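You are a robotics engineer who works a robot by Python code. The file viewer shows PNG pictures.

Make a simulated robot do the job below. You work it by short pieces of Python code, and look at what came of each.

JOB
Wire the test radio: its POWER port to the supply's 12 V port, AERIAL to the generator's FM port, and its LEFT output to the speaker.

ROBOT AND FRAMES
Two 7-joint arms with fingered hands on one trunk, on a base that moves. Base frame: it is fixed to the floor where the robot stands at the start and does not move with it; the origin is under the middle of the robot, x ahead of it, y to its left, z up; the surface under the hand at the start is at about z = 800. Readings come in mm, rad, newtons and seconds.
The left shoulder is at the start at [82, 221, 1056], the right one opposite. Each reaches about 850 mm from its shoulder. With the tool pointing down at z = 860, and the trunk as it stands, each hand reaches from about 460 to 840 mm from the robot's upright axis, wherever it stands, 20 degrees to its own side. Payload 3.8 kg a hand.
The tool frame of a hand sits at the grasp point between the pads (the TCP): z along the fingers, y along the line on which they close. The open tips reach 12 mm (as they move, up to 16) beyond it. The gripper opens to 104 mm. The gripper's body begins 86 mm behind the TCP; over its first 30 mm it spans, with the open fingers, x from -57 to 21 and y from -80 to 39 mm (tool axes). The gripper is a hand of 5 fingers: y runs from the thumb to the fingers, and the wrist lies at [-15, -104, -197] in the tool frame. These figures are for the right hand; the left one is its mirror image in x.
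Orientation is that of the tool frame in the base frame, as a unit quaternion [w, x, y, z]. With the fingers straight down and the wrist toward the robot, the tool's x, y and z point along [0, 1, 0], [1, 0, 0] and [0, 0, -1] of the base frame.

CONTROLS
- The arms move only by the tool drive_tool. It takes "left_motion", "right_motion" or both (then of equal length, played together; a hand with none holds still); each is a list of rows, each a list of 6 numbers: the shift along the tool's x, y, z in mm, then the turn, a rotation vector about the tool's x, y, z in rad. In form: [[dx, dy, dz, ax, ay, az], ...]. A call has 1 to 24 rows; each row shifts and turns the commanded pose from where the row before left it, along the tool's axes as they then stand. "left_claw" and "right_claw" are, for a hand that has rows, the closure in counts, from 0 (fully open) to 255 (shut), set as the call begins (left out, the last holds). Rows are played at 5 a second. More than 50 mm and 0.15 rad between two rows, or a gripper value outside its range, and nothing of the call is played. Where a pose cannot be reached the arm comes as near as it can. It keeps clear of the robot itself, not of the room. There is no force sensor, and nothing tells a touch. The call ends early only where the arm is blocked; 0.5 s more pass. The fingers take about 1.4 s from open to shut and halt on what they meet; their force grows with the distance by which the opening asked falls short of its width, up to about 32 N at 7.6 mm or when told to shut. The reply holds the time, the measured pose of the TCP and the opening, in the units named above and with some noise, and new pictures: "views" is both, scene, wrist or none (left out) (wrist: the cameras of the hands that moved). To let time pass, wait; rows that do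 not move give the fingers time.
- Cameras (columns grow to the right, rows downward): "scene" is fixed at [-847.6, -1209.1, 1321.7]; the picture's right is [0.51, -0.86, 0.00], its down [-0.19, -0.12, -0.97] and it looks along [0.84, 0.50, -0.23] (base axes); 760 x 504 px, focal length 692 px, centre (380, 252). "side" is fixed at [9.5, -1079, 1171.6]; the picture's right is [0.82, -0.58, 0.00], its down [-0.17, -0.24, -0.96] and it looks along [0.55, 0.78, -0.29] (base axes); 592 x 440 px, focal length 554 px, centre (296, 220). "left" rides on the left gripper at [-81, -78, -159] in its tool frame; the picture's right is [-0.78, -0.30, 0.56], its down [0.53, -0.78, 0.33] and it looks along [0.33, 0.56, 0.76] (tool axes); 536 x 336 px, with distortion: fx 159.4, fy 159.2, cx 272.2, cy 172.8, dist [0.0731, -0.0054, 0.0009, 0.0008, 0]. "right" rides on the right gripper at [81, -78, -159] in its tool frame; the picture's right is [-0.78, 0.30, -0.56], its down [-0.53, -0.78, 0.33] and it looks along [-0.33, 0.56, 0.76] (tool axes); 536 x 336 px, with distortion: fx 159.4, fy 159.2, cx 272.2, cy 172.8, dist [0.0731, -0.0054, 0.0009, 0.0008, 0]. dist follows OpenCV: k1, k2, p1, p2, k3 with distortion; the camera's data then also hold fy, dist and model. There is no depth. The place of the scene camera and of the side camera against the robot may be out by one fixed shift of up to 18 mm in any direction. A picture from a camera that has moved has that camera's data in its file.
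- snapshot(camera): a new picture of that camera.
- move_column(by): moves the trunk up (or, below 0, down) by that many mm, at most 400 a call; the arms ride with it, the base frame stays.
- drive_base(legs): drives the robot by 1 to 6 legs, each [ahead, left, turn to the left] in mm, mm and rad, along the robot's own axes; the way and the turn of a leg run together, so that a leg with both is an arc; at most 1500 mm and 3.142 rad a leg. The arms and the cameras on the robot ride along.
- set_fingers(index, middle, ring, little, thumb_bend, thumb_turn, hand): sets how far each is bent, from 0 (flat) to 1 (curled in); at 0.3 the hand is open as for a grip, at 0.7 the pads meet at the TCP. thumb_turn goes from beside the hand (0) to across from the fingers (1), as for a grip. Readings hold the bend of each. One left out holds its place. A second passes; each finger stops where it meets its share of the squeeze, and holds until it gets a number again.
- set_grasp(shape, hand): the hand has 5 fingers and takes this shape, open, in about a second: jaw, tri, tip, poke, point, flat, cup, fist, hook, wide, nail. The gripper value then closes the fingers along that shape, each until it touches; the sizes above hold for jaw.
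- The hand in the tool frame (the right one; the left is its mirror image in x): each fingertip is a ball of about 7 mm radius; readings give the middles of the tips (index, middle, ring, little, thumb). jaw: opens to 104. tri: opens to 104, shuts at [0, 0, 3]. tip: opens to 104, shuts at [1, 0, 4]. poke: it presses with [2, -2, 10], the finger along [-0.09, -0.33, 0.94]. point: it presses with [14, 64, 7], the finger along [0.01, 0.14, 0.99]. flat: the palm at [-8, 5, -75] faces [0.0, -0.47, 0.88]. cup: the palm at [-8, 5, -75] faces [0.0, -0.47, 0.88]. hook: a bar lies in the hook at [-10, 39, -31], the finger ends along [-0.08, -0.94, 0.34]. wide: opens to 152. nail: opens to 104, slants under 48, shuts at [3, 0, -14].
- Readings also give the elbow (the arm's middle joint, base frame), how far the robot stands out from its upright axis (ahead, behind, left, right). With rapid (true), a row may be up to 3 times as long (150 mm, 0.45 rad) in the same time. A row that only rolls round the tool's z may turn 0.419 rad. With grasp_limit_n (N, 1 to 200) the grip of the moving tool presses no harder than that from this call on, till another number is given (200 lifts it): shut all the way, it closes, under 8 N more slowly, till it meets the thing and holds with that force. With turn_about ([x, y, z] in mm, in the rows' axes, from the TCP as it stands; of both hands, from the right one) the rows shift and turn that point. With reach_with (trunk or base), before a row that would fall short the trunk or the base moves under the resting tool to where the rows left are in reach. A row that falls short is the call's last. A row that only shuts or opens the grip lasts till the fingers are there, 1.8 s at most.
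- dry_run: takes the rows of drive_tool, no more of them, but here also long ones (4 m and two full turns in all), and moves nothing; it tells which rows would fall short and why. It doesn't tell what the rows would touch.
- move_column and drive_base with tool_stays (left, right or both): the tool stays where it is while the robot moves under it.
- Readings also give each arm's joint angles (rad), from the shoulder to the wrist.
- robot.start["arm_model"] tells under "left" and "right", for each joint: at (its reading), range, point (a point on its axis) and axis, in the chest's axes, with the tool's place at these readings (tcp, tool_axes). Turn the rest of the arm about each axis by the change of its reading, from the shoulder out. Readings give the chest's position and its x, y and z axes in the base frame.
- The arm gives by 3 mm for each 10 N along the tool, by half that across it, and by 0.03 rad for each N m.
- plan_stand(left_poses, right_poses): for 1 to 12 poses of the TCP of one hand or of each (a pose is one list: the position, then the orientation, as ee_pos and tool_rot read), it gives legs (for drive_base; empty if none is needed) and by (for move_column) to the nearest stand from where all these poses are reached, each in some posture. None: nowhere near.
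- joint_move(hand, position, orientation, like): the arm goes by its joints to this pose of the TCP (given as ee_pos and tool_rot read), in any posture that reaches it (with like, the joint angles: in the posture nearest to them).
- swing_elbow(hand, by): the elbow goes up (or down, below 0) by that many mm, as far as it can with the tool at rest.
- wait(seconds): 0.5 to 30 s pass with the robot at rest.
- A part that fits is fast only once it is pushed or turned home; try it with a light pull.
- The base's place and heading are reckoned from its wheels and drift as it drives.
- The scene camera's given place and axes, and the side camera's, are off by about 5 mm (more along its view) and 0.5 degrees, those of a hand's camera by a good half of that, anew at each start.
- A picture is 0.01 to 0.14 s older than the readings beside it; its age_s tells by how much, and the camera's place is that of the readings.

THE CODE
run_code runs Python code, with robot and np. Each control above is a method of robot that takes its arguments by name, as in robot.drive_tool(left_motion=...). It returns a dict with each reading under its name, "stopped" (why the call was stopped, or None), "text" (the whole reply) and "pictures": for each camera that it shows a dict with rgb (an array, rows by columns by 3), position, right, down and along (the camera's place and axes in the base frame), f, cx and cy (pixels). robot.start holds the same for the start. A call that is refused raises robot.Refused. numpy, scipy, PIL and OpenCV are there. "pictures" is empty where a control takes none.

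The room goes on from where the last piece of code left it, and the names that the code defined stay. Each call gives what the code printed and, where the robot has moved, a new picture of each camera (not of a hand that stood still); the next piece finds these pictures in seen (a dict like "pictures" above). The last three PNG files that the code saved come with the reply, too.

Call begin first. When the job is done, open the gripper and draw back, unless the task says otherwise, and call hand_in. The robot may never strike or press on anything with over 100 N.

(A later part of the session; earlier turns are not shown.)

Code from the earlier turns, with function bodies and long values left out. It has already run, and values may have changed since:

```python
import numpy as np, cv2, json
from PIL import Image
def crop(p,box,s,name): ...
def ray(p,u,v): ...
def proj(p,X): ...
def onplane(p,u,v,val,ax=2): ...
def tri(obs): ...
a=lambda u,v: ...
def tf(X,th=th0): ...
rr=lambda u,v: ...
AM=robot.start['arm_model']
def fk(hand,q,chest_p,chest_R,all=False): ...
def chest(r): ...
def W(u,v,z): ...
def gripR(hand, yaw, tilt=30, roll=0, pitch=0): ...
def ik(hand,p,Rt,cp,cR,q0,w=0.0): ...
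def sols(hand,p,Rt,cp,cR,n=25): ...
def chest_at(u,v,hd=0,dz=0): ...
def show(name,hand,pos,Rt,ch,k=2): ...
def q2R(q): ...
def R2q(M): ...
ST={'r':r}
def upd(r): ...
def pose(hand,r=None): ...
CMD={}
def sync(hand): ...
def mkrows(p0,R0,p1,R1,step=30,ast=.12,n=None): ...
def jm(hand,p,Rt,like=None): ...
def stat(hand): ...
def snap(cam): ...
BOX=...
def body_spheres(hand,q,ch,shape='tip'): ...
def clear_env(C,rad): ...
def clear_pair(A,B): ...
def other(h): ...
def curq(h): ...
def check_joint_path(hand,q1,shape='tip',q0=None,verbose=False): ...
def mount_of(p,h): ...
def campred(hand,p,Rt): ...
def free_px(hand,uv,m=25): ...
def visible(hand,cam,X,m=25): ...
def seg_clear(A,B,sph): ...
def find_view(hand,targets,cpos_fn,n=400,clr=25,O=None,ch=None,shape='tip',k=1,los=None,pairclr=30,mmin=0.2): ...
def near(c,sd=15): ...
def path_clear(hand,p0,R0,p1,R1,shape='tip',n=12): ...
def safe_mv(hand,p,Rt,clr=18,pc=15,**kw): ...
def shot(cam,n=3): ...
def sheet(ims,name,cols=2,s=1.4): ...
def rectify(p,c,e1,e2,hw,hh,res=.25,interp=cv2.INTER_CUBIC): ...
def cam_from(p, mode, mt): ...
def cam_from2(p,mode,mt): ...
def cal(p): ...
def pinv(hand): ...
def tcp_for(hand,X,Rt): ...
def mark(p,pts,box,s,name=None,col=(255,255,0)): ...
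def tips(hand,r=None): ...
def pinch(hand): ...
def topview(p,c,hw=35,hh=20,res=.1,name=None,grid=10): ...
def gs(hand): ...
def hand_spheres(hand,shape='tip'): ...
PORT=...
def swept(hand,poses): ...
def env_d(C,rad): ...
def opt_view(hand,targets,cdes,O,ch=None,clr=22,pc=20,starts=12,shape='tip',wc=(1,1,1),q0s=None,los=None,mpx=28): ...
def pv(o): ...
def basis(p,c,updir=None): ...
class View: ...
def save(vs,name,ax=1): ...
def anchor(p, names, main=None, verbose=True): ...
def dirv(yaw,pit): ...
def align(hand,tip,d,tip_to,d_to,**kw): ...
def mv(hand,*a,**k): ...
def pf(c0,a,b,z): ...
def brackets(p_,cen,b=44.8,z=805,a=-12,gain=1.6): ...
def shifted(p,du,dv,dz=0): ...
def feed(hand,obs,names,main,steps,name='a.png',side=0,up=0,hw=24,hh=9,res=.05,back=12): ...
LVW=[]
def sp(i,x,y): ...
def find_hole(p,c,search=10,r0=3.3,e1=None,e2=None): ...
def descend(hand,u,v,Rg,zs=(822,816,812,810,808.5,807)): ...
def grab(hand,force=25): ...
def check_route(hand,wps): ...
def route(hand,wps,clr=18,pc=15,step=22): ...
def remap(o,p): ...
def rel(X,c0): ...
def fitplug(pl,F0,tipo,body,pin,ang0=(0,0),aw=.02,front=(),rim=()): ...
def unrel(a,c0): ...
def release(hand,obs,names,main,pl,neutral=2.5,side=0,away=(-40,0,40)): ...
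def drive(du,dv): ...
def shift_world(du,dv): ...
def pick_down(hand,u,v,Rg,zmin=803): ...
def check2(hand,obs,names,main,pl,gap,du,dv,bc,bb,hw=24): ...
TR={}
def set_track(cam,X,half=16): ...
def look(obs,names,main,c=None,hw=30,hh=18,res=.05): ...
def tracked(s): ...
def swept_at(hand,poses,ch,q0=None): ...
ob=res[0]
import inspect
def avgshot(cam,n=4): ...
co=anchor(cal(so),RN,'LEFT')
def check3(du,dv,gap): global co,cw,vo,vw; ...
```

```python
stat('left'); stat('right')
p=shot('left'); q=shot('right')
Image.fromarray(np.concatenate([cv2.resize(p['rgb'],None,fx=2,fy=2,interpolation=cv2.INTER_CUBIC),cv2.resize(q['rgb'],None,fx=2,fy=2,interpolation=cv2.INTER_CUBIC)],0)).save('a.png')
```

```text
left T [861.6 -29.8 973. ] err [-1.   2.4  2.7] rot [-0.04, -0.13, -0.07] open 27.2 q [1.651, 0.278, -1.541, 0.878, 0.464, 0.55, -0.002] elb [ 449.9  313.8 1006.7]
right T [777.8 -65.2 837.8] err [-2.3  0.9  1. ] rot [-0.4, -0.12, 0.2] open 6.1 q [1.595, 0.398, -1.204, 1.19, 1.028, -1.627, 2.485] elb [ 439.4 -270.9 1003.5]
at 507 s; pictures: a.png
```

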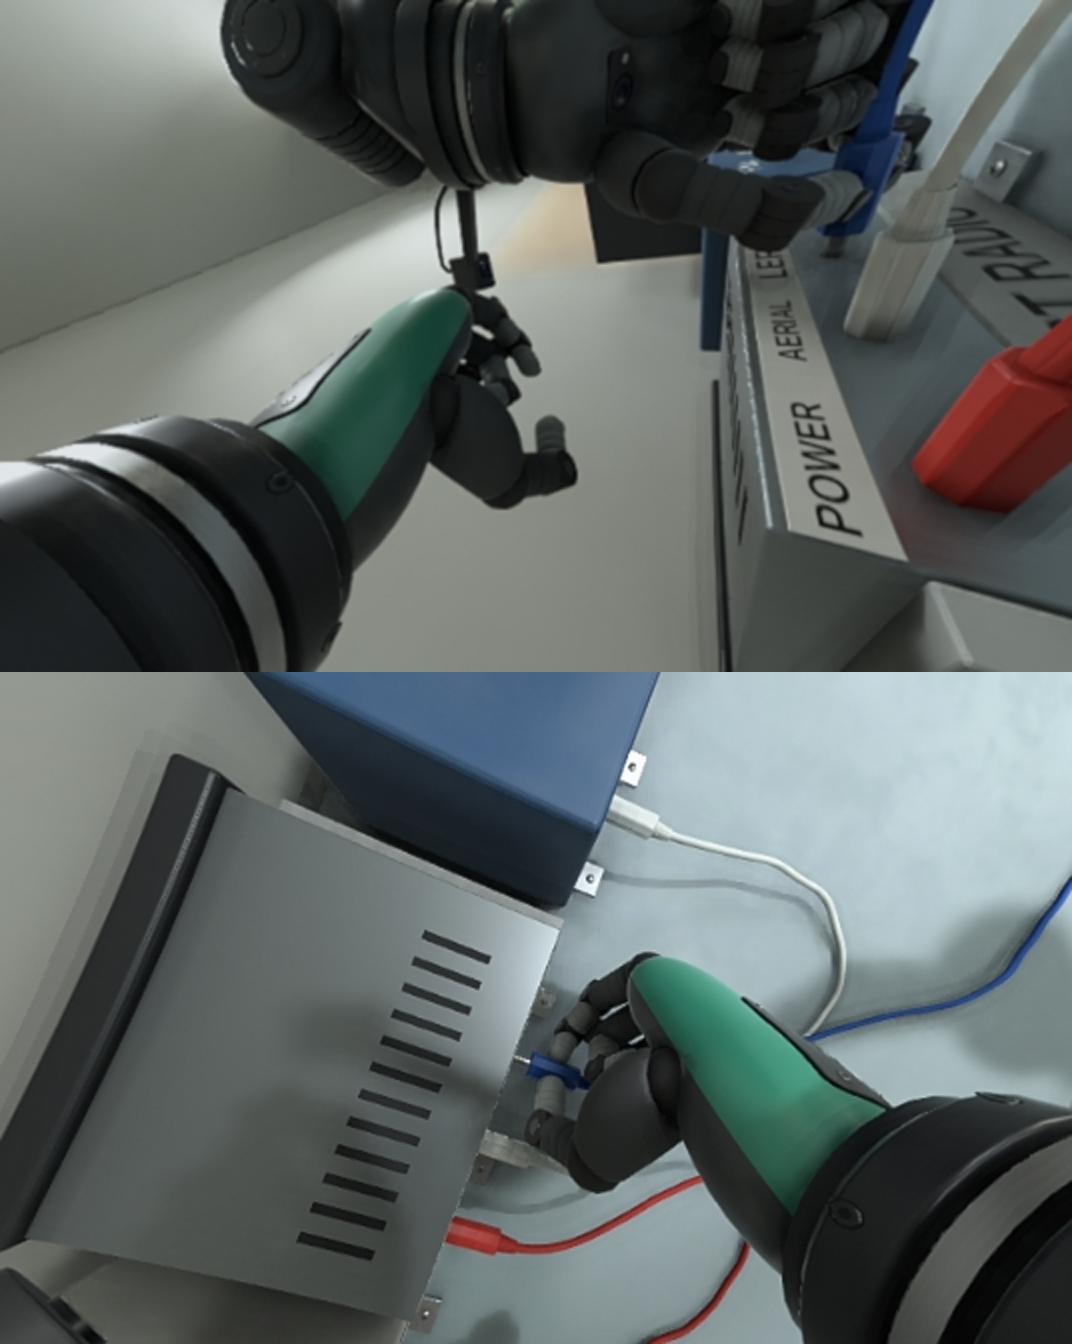

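```python
r=ST['r']; print([k for k in r.keys()])
def handgap():
    out=[]
    for h in('left','right'):
        p,R=pose(h); s=hand_spheres(h,'tip'); out.append((p+s[:,:3]@R.T,s[:,3]))
    D=np.linalg.norm(out[0][0][:,None]-out[1][0][None],axis=2)-out[0][1][:,None]-out[1][1][None]
    i,j=np.unravel_index(D.argmin(),D.shape); print('gap',D.min(),tf(out[0][0][i]),out[0][1][i],tf(out[1][0][j]),out[1][1][j])
handgap()
```

```text
['stopped', 'text', 'clock', 'left_ee_pos', 'left_tool_rot', 'left_opening', 'left_shape', 'left_bend', 'left_fingertips', 'left_joint angles', 'left_elbow', 'right_ee_pos', 'right_tool_rot', 'right_opening', 'right_shape', 'right_bend', 'right_fingertips', 'right_joint angles', 'right_elbow', 'trunk travel left (down, up)', 'robot x, y, heading', 'stands out', 'chest position', 'chest axes', 'pictures']
gap 21.67588603458254 [ 815.4  -49.1 1000.3] 11.0 [ 805.6  -95.1 1028.2] 22.0
at 507 s; pictures: none, as the robot has not moved
```

```python
vs=feed('right','left',None,'LEFT',[3,2.5,2.5],hw=34,hh=9,back=22); handgap(); stat('left')
```

```text
3 err [-2.7  0.7  1.7] open 6.1 [  4.    8.9 -14.2] [  1.5 -12.2 -16.3] track 2.45 1.86 cc 0.99
2.5 err [-3.1  1.   1.2] open 6.1 [  4.    8.9 -14.2] [  1.5 -12.2 -16.3] track 2.52 1.97 cc 0.99
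2.5 err [-1.4  1.2  1.5] open 6.1 [  4.    8.9 -14.2] [  1.5 -12.2 -16.3] track 2.47 1.85 cc 0.99
gap 20.970063533687892 [ 815.8  -49.1 1000. ] 11.0 [ 814.4  -94.7 1028.7] 22.0
left T [862.  -29.7 972.7] err [-0.6  2.5  2.4] rot [-0.04, -0.13, -0.07] open 27.2 q [1.651, 0.278, -1.541, 0.878, 0.464, 0.55, -0.002] elb [ 449.9  313.8 1006.7]
at 511 s; pictures: scene, right, side, a.png
```

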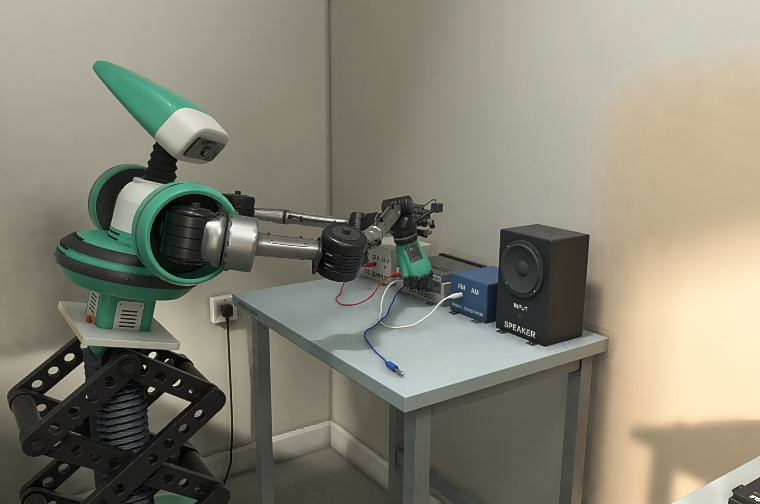

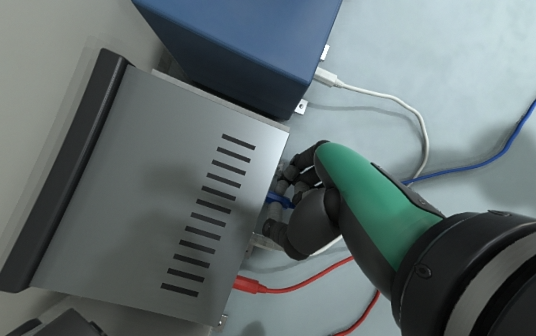

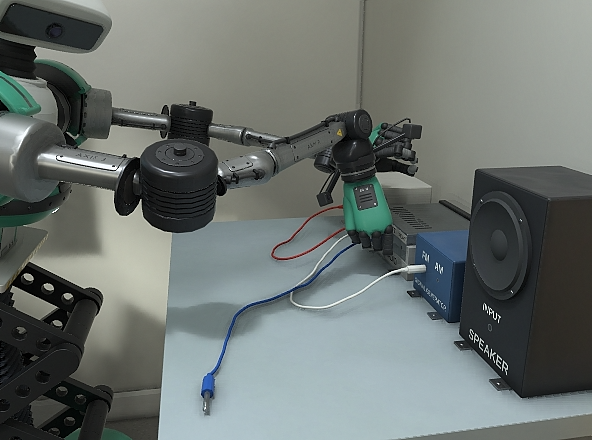

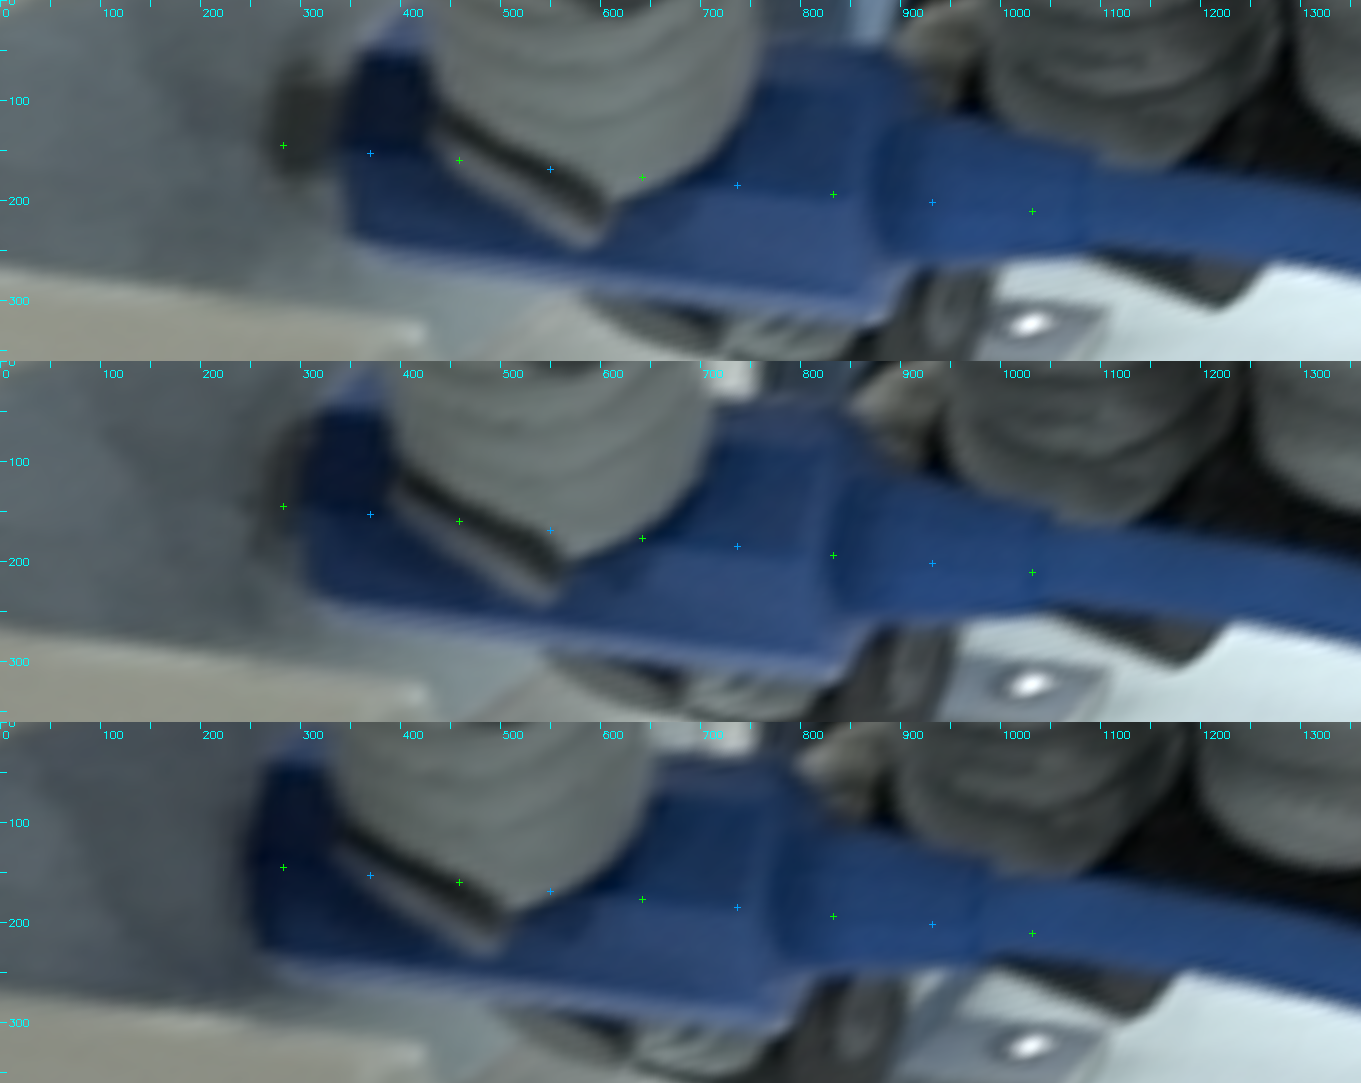

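```python
vs=feed('right','left',None,'LEFT',[2,2],hw=34,hh=9,back=22)
```

```text
2 err [-1.7  1.1  1.4] open 6.1 [  4.    8.9 -14.2] [  1.5 -12.2 -16.3] track 3.40 3.00 cc 0.98
2 err [-3.5  1.1  1.3] open 6.1 [  4.    8.9 -14.2] [  1.5 -12.2 -16.3] track 4.12 3.47 cc 0.98
at 513 s; pictures: scene, side, a.png
```

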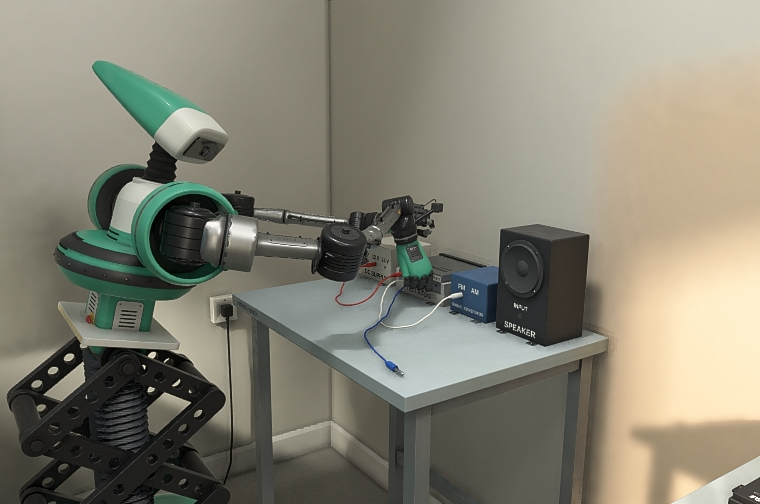

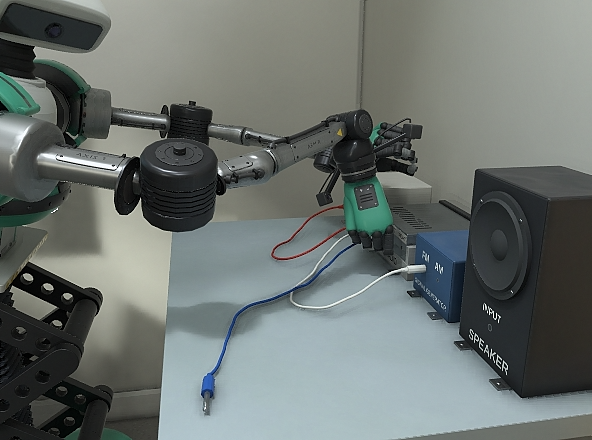

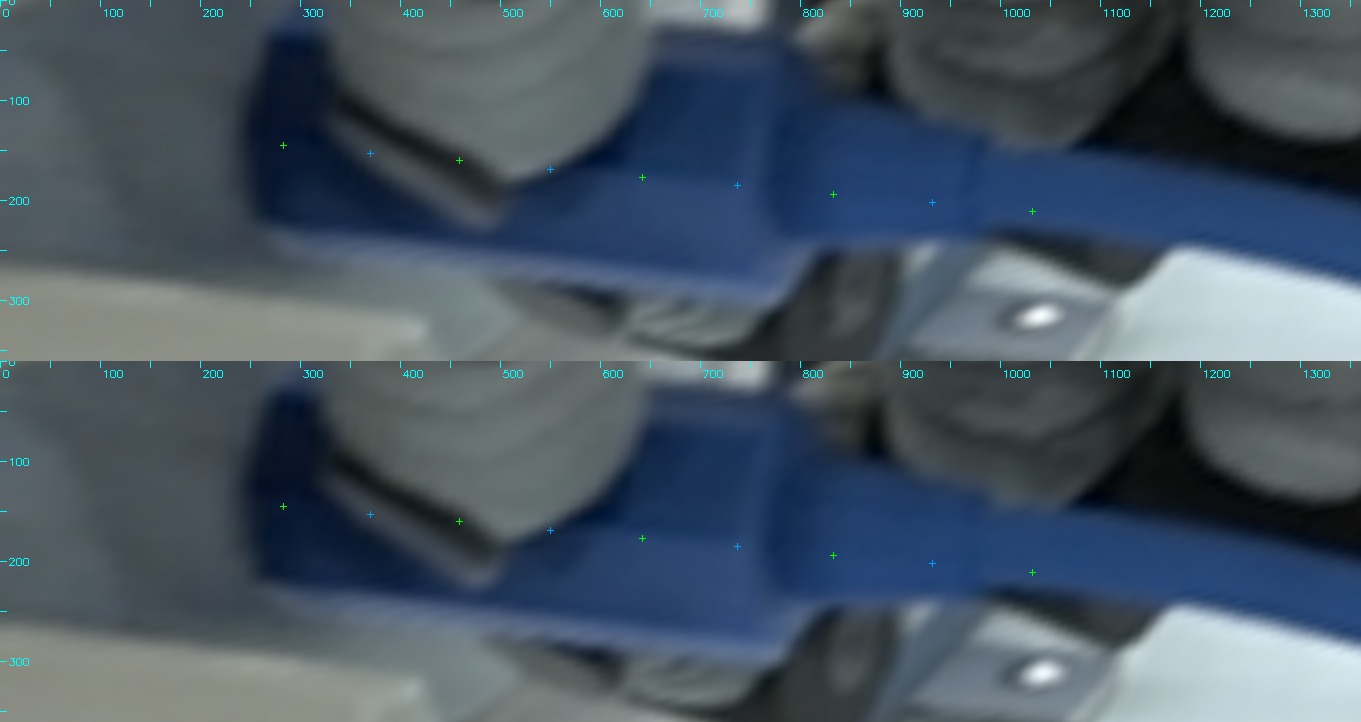

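```python
vs=feed('right','left',None,'LEFT',[-6,-3.5,-2.5],hw=34,hh=9,back=22)
```

```text
-6 err [-0.7  0.6  1.7] open 6.0 [  4.    8.9 -14.2] [  4.  -13.  -14.1] track 1.13 0.53 cc 0.99
-3.5 err [1.7 0.6 1.7] open 5.7 [  4.    8.9 -14.2] [  5.2 -12.5 -15.3] track -0.66 -1.01 cc 1.00
-2.5 err [2.8 1.  0.3] open 5.6 [  4.    8.9 -14.2] [  5.2 -12.5 -15.3] track -1.71 -1.65 cc 0.99
at 517 s; pictures: scene, side, a.png
```

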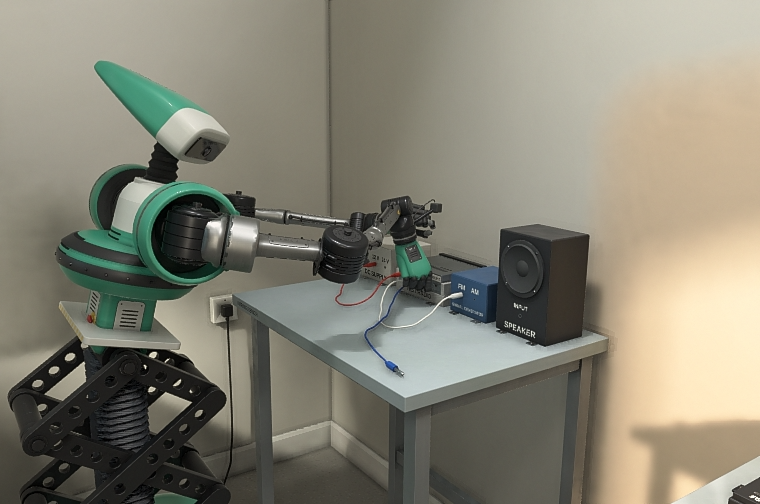

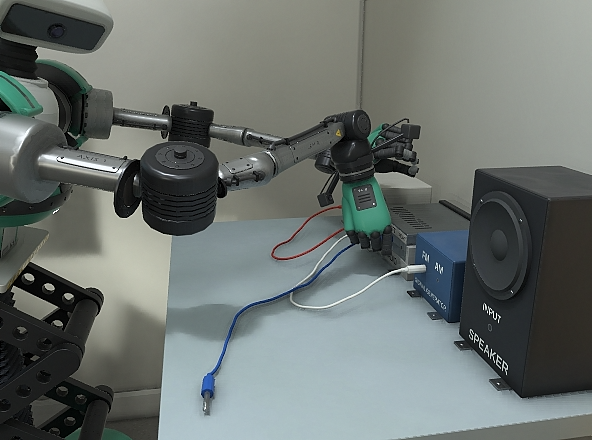

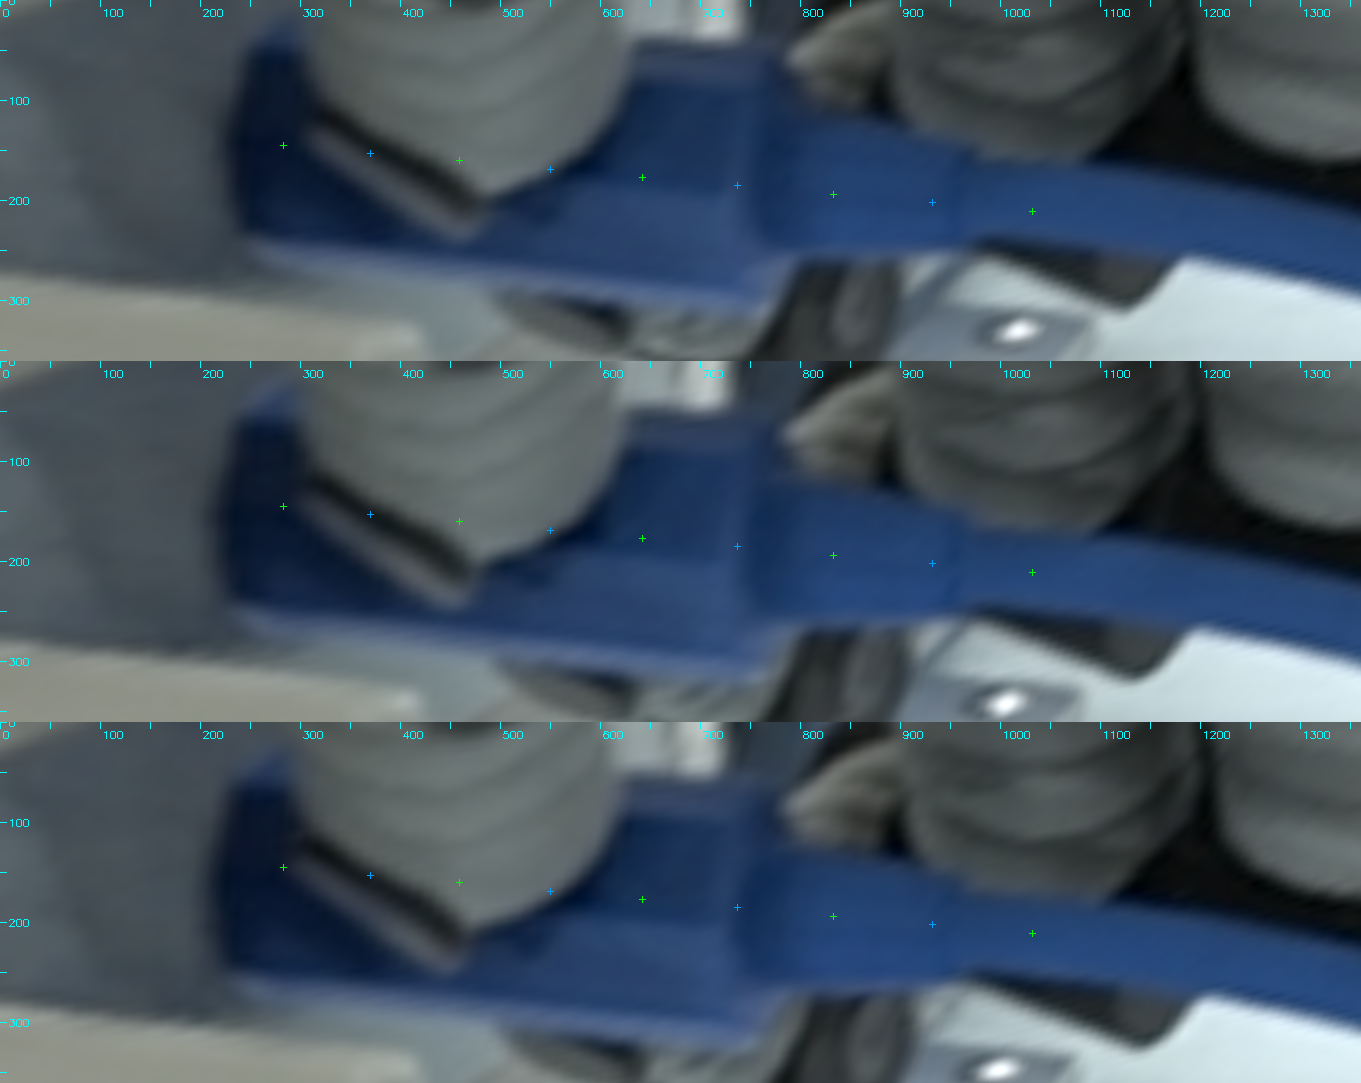

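```python
def gap_at(pl,Rl,pr,Rr):
    a=hand_spheres('left','tip'); b=hand_spheres('right','tip')
    return (np.linalg.norm((pl+a[:,:3]@Rl.T)[:,None]-(pr+b[:,:3]@Rr.T)[None],axis=2)-a[:,3][:,None]-b[:,3][None]).min()
p0,R0=CMD['right']; zt=R0[:,2]
g=[gap_at(*pose('left'),p0-s*zt+t*W(-40,-15,40),R0) for s,t in((0,0),(15,0),(30,0),(30,.5),(30,1))]; print(g)
if min(g)>12: release('right','left',None,'LEFT','blue',neutral=3,away=(-40,-15,40))
```

```text
[np.float64(23.209032374277314), np.float64(34.281435282860684), np.float64(41.43443292398425), np.float64(56.94441777111955), np.float64(64.58982755664803)]
open 27.5 [  1.8  21.4 -14.4] [  1.8 -20.7 -15.5] dist 42.1 pinch [782.9 -76.4 850. ]
track 0.27 0.37 cc 0.99
track 0.61 0.84 cc 0.99
right T [730.2 -96.7 901.3] err [-0.4 -0.3  0.5] rot [-0.39, -0.09, 0.1] open 27.5 q [1.634, 0.581, -1.133, 1.485, 1.115, -1.791, 2.557] elb [ 425.4 -321.5 1017.4]
at 524 s; pictures: scene, right, side, a.png
```

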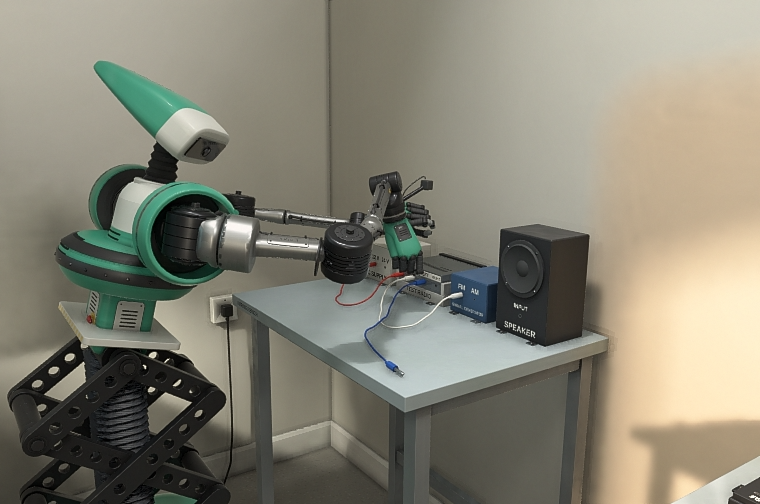

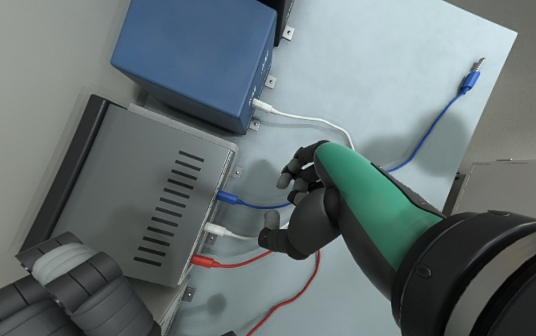

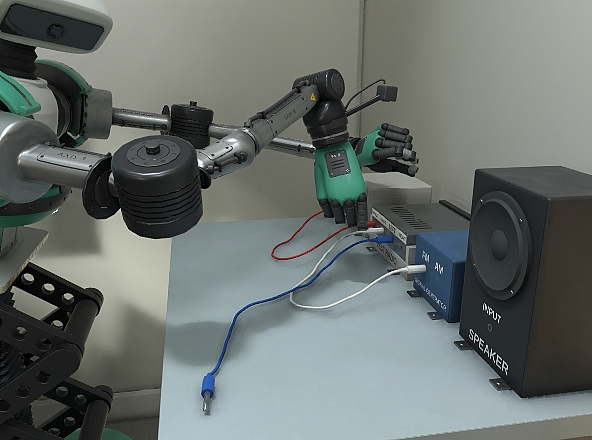

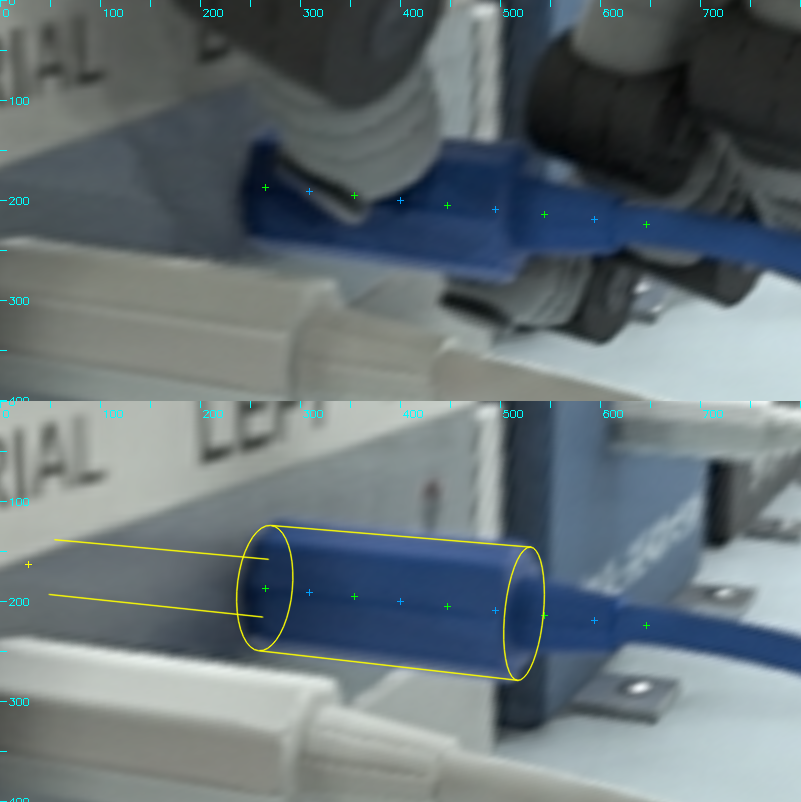

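```python
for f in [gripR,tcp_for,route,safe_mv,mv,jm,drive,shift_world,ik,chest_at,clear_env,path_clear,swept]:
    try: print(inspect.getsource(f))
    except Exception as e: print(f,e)
print(AM['left']['range']); print(LVW)
```

```text
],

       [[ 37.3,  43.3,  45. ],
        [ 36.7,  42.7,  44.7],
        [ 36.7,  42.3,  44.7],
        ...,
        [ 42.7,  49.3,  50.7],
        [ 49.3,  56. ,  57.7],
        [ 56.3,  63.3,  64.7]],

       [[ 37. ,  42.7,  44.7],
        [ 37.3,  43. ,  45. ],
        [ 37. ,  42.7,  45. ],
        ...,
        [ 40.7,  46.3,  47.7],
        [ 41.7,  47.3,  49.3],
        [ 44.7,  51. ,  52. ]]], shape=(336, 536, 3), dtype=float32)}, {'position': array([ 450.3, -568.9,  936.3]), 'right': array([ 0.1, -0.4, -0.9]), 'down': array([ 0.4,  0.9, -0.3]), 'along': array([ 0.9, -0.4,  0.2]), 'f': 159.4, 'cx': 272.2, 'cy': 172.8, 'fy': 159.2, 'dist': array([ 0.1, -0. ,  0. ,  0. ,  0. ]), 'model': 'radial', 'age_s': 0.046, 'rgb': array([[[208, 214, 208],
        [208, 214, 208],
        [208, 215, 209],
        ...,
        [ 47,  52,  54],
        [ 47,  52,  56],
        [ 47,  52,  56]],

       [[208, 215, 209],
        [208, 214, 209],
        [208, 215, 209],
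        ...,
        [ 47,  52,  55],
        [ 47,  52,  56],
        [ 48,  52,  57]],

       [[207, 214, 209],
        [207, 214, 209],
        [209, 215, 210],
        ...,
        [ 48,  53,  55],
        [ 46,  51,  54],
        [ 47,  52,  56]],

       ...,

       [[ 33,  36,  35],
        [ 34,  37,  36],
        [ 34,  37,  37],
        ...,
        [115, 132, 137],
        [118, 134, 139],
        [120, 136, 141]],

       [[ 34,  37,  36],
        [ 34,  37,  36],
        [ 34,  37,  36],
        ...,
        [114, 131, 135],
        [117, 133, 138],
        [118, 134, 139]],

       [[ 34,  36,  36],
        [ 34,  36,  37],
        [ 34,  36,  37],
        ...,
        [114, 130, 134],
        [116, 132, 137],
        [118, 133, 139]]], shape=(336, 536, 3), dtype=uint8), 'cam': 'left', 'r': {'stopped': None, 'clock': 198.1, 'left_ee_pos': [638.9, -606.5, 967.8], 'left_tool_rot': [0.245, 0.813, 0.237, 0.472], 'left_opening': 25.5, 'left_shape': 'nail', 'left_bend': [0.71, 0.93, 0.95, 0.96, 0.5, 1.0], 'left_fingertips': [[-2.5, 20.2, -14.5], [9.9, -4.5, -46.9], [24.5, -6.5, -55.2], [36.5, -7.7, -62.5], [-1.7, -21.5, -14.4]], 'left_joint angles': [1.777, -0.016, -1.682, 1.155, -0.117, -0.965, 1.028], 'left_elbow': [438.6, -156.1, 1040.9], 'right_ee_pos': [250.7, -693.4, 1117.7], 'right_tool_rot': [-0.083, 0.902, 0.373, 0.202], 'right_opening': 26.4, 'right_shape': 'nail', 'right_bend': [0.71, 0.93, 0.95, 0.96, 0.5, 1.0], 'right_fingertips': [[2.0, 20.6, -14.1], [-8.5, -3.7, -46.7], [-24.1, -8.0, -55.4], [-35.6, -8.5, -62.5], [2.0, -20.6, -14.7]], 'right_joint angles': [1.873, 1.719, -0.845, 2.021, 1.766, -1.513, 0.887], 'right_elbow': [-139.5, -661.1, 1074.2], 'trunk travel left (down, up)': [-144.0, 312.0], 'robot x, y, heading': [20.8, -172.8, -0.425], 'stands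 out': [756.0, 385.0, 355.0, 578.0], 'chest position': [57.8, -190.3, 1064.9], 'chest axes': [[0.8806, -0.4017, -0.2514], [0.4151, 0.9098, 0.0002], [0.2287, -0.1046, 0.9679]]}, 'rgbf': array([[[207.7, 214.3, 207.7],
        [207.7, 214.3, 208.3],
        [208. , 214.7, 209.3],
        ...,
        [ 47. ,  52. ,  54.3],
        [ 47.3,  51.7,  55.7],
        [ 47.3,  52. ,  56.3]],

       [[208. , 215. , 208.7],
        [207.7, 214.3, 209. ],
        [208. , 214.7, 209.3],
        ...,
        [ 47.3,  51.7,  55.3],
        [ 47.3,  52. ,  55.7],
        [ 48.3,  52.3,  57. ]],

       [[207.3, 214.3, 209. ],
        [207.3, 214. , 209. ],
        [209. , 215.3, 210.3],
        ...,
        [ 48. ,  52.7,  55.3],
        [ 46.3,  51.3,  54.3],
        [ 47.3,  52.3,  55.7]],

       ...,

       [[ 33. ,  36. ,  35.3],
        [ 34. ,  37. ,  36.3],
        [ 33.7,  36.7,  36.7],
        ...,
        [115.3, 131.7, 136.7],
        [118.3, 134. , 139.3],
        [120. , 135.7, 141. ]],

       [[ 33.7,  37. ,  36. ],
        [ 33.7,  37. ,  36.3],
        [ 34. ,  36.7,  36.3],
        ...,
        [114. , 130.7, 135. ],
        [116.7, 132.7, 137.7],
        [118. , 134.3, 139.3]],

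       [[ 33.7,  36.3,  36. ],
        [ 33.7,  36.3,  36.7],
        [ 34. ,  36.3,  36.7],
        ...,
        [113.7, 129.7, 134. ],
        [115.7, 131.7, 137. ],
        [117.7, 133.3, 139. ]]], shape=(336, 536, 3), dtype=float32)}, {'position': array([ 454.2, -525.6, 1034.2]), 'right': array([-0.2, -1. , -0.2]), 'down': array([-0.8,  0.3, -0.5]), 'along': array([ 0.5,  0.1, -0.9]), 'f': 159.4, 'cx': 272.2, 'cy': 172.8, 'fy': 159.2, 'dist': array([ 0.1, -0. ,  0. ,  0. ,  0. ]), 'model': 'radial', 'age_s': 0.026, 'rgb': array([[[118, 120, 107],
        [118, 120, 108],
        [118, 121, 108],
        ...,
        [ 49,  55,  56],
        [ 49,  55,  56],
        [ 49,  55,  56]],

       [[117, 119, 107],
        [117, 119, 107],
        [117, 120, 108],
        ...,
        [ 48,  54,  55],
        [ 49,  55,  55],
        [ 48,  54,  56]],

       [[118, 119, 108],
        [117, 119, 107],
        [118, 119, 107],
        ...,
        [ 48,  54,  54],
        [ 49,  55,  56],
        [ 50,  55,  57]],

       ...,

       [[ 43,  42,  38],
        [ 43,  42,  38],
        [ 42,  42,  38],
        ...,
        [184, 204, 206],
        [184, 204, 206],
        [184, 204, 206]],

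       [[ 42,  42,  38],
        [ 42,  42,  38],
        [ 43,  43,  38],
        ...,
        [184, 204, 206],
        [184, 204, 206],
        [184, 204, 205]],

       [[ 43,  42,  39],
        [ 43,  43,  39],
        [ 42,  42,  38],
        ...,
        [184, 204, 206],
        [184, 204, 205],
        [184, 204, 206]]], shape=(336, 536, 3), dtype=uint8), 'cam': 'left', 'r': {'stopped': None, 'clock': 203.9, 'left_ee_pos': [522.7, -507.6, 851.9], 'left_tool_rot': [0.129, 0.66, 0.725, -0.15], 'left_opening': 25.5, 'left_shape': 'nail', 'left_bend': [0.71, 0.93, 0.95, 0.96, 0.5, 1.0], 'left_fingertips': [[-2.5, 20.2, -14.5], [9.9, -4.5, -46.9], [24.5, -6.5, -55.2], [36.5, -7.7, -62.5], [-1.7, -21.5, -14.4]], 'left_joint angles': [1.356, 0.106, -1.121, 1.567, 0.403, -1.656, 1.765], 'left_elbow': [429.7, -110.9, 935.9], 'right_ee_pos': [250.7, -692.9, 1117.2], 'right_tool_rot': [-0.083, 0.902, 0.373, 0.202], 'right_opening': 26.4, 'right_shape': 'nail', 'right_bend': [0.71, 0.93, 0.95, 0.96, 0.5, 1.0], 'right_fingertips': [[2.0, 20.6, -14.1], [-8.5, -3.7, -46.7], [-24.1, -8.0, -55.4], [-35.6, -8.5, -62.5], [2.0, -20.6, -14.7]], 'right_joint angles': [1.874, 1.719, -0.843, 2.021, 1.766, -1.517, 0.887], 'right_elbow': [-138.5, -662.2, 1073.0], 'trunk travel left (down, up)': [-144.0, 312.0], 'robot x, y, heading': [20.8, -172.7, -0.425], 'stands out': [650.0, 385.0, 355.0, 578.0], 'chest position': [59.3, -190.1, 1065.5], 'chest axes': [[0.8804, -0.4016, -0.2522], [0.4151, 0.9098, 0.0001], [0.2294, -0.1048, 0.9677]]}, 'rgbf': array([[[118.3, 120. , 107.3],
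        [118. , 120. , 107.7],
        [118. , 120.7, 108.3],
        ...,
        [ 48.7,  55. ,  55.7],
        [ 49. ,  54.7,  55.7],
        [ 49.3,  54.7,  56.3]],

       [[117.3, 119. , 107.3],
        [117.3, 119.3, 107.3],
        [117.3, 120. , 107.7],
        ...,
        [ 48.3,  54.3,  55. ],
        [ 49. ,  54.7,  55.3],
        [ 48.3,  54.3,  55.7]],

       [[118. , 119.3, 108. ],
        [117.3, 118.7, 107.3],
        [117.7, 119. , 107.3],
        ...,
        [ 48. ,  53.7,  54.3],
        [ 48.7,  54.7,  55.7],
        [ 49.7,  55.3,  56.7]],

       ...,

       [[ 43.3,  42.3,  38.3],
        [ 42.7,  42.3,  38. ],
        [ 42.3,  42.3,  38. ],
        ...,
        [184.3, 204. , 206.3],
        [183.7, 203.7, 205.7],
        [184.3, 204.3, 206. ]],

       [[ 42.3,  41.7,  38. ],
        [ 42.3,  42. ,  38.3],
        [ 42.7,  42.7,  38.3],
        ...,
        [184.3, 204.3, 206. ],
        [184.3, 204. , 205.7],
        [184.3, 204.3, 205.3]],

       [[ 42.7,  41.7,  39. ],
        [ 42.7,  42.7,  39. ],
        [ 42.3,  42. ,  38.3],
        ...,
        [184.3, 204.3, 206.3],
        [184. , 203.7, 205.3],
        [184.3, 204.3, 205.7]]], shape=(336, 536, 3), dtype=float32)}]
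at 524 s; pictures: none, as the robot has not moved
```

```python
BOX['plugL']=([748,-76,843],[798,-61,858])
s=cal(shot('right')); topview(s,(520,-330,807),200,130,.4,'a.png',grid=50)
for roll in(-66,-72,-78):
    Rl=gripR('left',1,13,roll); ps=[(tcp_for('left',W(u,-402,851),Rl),Rl) for u in(745,788)]
    print('roll',roll,'cam',tf(campred('left',*ps[1])['position']))
    for bu,bv in((80,-340),(80,-450),(80,-550)):
        print(' base',bu,bv); swept_at('left',ps,chest_at(bu,bv))
```

```text
roll -66 cam [ 829.5 -288.2  986.7]
 base 80 -340
    True [1.5, 0.24, -1.15, 1.15, 1.34, -1.25, 2.56] [439. -70. 975.] (4.101286883753232, 'table', 44)
    True [1.57, 0.1, -1.14, 0.81, 1.39, -1.24, 2.37] [ 448. -114.  994.] (-6.650320265931441, 'spk', 36)
 base 80 -450
    True [1.47, 0.52, -1.13, 1.31, 1.46, -1.27, 2.44] [ 415. -102.  975.] (4.095825990598314, 'table', 44)
    True [1.54, 0.38, -1.13, 1.01, 1.49, -1.28, 2.29] [ 434. -140.  988.] (-6.624753159925149, 'spk', 36)
 base 80 -550
    True [1.47, 0.73, -1.12, 1.32, 1.59, -1.29, 2.26] [ 386. -151.  984.] (4.1503200575997425, 'table', 44)
    True [1.53, 0.57, -1.13, 1.03, 1.6, -1.31, 2.13] [ 414. -189.  993.] (-6.658182356448606, 'spk', 36)
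roll -72 cam [ 829.2 -274.6  974.2]
 base 80 -340
    True [1.46, 0.29, -1.13, 1.18, 1.4, -1.17, 2.53] [434. -58. 965.] (0.4422850815160473, 'table', 44)
    True [1.54, 0.14, -1.12, 0.85, 1.46, -1.17, 2.34] [ 445. -101.  984.] (-6.643407675937965, 'spk', 36)
 base 80 -450
    True [1.44, 0.56, -1.11, 1.31, 1.54, -1.2, 2.39] [408. -93. 968.] (0.4364417794918154, 'table', 44)
    True [1.51, 0.41, -1.11, 1.02, 1.58, -1.22, 2.24] [ 429. -132.  980.] (-6.646819308895942, 'spk', 36)
 base 80 -550
    True [1.43, 0.75, -1.1, 1.31, 1.68, -1.24, 2.2] [ 380. -146.  978.] (0.4366387615563099, 'table', 44)
    True [1.5, 0.59, -1.1, 1.01, 1.69, -1.28, 2.07] [ 409. -185.  986.] (-6.611293826415476, 'spk', 36)
roll -78 cam [ 829.  -262.4  960.3]
 base 80 -340
    True [1.43, 0.32, -1.12, 1.2, 1.48, -1.09, 2.49] [429. -48. 956.] (-2.8184686287171417, 'table', 44)
    True [1.5, 0.18, -1.1, 0.88, 1.54, -1.11, 2.3] [442. -90. 974.] (-6.638799193378077, 'spk', 36)
 base 80 -450
    True [1.4, 0.58, -1.09, 1.31, 1.63, -1.13, 2.33] [402. -87. 960.] (-2.8200524688214728, 'table', 44)
    True [1.47, 0.43, -1.09, 1.02, 1.66, -1.17, 2.19] [ 424. -126.  972.] (-6.638036902060321, 'spk', 36)
 base 80 -550
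    True [1.39, 0.76, -1.07, 1.29, 1.78, -1.19, 2.14] [ 375. -142.  971.] (-2.8208502218176363, 'table', 44)
    True [1.47, 0.6, -1.08, 0.99, 1.79, -1.24, 2.01] [ 406. -182.  979.] (-6.642447436513521, 'spk', 36)
at 524 s; pictures: a.png
```

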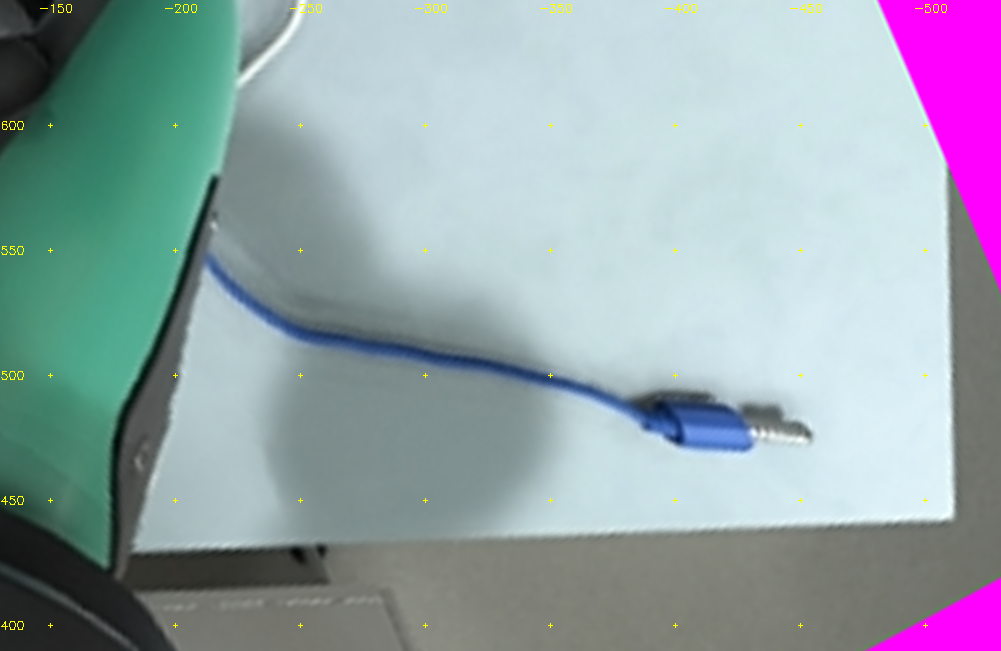

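```python
Rg=gripR('left',-95,19); Rl=gripR('left',1,13,-64)
pk=[(tcp_for('left',W(470,-413,z),Rg),Rg) for z in(806,900)]
ins=[(tcp_for('left',W(u,-402,851),Rl),Rl) for u in(700,745,788)]
for bu,bv in((0,-380),(40,-380),(80,-380),(40,-280)):
    print('base',bu,bv); ch=chest_at(bu,bv); swept_at('left',pk,ch); O=swept_at('left',ins,ch)
ch=chest_at(40,-380); O=swept_at('left',ins,ch)
tg=[W(802,-402,851),W(735,-402,851),W(790,-350,803)]
for cd in((735,-500,930),(735,-520,870),(740,-450,960)):
    o=opt_view('right',tg,cd,O,ch=ch,starts=10); print(cd); pv(o[0]); pv(o[1]); pv(o[3])
```

```text
base 0 -380
    True [1.54, 0.65, -1.56, 2.15, 0.66, -1.2, 1.65] [321.  -3. 984.] (-7.478702615708244, 'table', 39)
    True [1.7, 0.64, -1.42, 2.19, 0.92, -1.33, 1.6] [ 331.   -3. 1029.] (86.52097468255477, 'table', 39)
    True [1.55, 0.23, -1.14, 0.97, 1.39, -1.28, 2.4] [ 364. -115.  989.] (5.397719877975192, 'table', 44)
    True [1.68, -0.04, -1.12, 0.39, 1.45, -1.26, 2.1] [ 370. -193. 1025.] (5.393922596982975, 'table', 44)
    False [1.65, 0.06, -1.23, 0.55, 1.51, -1.23, 2.18] [ 362. -237. 1042.] (-8.149303477095941, 'table', 44)
base 40 -380
    True [1.52, 0.66, -1.58, 2.27, 0.6, -1.28, 1.73] [358.   1. 980.] (-7.475291456872469, 'table', 39)
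    True [1.7, 0.65, -1.42, 2.31, 0.89, -1.4, 1.69] [ 369.   -1. 1029.] (86.51684983058828, 'table', 39)
    True [1.49, 0.35, -1.15, 1.25, 1.35, -1.29, 2.56] [393. -79. 975.] (5.400986381343387, 'table', 44)
    True [1.56, 0.21, -1.14, 0.93, 1.39, -1.28, 2.38] [ 405. -120.  991.] (5.3975290492981, 'table', 44)
    True [1.71, -0.11, -1.11, 0.24, 1.46, -1.25, 2.03] [ 408. -213. 1036.] (-6.428162607037052, 'spk', 36)
base 80 -380
    True [1.5, 0.66, -1.61, 2.39, 0.54, -1.37, 1.81] [396.   1. 974.] (-7.446039989691599, 'table', 39)
    True [1.7, 0.64, -1.42, 2.43, 0.87, -1.48, 1.79] [ 410.   -3. 1027.] (86.52682738333556, 'table', 39)
    True [1.45, 0.45, -1.15, 1.48, 1.33, -1.3, 2.68] [421. -52. 966.] (5.421863068058656, 'table', 44)
    True [1.5, 0.34, -1.15, 1.22, 1.36, -1.29, 2.54] [434. -83. 976.] (5.400225011264865, 'table', 44)
    True [1.57, 0.2, -1.14, 0.9, 1.39, -1.28, 2.37] [ 446. -124.  993.] (-6.659675442633329, 'spk', 36)
base 40 -280
    True [1.56, 0.29, -1.61, 2.02, 0.6, -1.37, 1.83] [398.   1. 977.] (-7.477821911724163, 'table', 39)
    True [1.72, 0.28, -1.46, 2.06, 0.84, -1.47, 1.79] [ 408.   -2. 1029.] (86.52030209635507, 'table', 39)
    True [1.54, 0.06, -1.16, 1.01, 1.27, -1.26, 2.61] [405. -64. 983.] (5.410461160709474, 'table', 44)
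    True [1.63, -0.13, -1.13, 0.56, 1.33, -1.22, 2.36] [ 404. -120. 1012.] (5.34799702179248, 'table', 44)
    False [1.63, -0.11, -1.21, 0.55, 1.4, -1.19, 2.34] [ 385. -182. 1043.] (-9.070569594014728, 'table', 44)
    True [1.49, 0.35, -1.15, 1.25, 1.35, -1.29, 2.56] [393. -79. 975.] (5.400986381343387, 'table', 44)
    True [1.56, 0.21, -1.14, 0.93, 1.39, -1.28, 2.38] [ 405. -120.  991.] (5.3975290492981, 'table', 44)
    True [1.71, -0.11, -1.11, 0.24, 1.46, -1.25, 2.03] [ 408. -213. 1036.] (-6.428162607037052, 'spk', 36)
(735, -500, 930)
cost 69 cam [ 723. -508.  965.] tcp [ 756. -557.  780.] env 22 pair 81 vis 0.00 [1.63, 0.49, -1.4, 0.89, 1.38, -1.1, 0.48] elb [ 388. -709. 1009.] px [122.  32.]
cost 70 cam [ 720. -509.  964.] tcp [ 757. -557.  779.] env 22 pair 82 vis 0.00 [1.42, 0.42, -0.9, 0.92, 0.99, -1.25, 0.41] elb [ 382. -694.  962.] px [123.  33.]
cost 75 cam [ 710. -507.  960.] tcp [ 760. -557.  778.] env 21 pair 77 vis 0.00 [1.6, 0.55, -1.38, 1.01, 1.29, -1.02, 0.54] elb [ 380. -725. 1002.] px [129.  33.]
(735, -520, 870)
cost 175 cam [ 677. -534.  886.] tcp [ 868. -527.  847.] env 22 pair 81 vis 0.00 [1.47, 0.54, -1.36, 0.91, 0.2, 0.15, 0.95] elb [ 371. -724.  968.] px [161. 105.]
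cost 194 cam [ 676. -522.  897.] tcp [ 862. -531.  840.] env 22 pair 70 vis 0.00 [1.59, 0.58, -1.56, 1.0, 0.12, 0.0, 1.2] elb [ 374. -732.  994.] px [165.  97.]
cost 286 cam [ 683. -553.  918.] tcp [ 796. -560.  759.] env 20 pair 102 vis 0.01 [1.4, 0.59, -1.18, 0.96, 1.47, -0.65, 0.02] elb [ 361. -736.  959.] px [152.  34.]
(740, -450, 960)
cost 21 cam [ 732. -444.  979.] tcp [ 810. -532.  823.] env 22 pair 49 vis 0.00 [1.69, 0.42, -1.46, 1.0, 0.93, -1.01, 0.89] elb [ 397. -689. 1021.] px [132. 140.]
cost 24 cam [ 733. -447.  981.] tcp [ 823. -526.  827.] env 22 pair 53 vis 0.00 [1.46, 0.38, -1.04, 1.04, 0.6, -1.04, 0.86] elb [ 388. -682.  969.] px [130. 169.]
cost 25 cam [ 729. -445.  980.] tcp [ 800. -535.  822.] env 22 pair 51 vis 0.00 [1.6, 0.43, -1.29, 1.05, 0.8, -1.12, 0.89] elb [ 393. -692. 1002.] px [131. 135.]
at 524 s; pictures: none, as the robot has not moved
```

```python
ok=route('right',[(W(660,-170,980),CMD['right'][1]),(W(620,-260,1020),gripR('right',30,25,10))])
if ok: ok=route('left',[(ob['p']+W(-15,70,40),ob['R']),(ob['p']+W(-50,150,130),ob['R']),(W(660,200,1060),gripR('left',-70,25,-5))])
print(ok, ST['r']['stands out'])
```

```text
leg [56. 61.]
  leg [143. 149.]
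every row is in reach
right T [ 661.2 -172.1  981.2] err [ 1.2 -2.1  1.2] rot [-0.12, 0.01, -0.09] open 27.5 q [1.801, 0.899, -1.141, 1.768, 1.375, -1.887, 2.574] elb [ 372.2 -396.9 1059. ]
right T [ 623.3 -260.9 1020.3] err [ 3.3 -0.9  0.3] rot [-0.16, 0.04, -0.2] open 27.5 q [1.834, 1.248, -1.093, 2.058, 1.211, -1.768, 1.913] elb [ 288.6 -454.1 1066.8]
  leg [ 22. 256.]
  leg [ 56. 297.]
  leg [125. 309.]
every row is in reach
left T [ 846.9   41.  1011.6] err [-0.7  3.1  1.3] rot [-0.27, 0.05, 0.02] open 27.2 q [1.745, 0.527, -1.59, 1.122, 0.487, 0.536, 0.065] elb [ 428.3  380.2 1033.4]
left T [ 813.4  120.1 1099.7] err [ 0.8  2.3 -0.6] rot [-0.07, -0.13, 0.09] open 27.2 q [1.963, 0.784, -1.686, 1.328, 0.44, 0.55, 0.278] elb [ 388.2  440.  1086.3]
left T [ 660.   202.6 1061. ] err [0.  2.6 1. ] rot [-0.38, 0.24, -0.0] open 27.2 q [1.885, 0.946, -1.091, 1.841, 1.332, -1.524, 1.36] elb [ 351.8  477.3 1081.7]
True [638.0, 384.0, 519.0, 562.0]
at 536 s; pictures: scene, right, left, side
```

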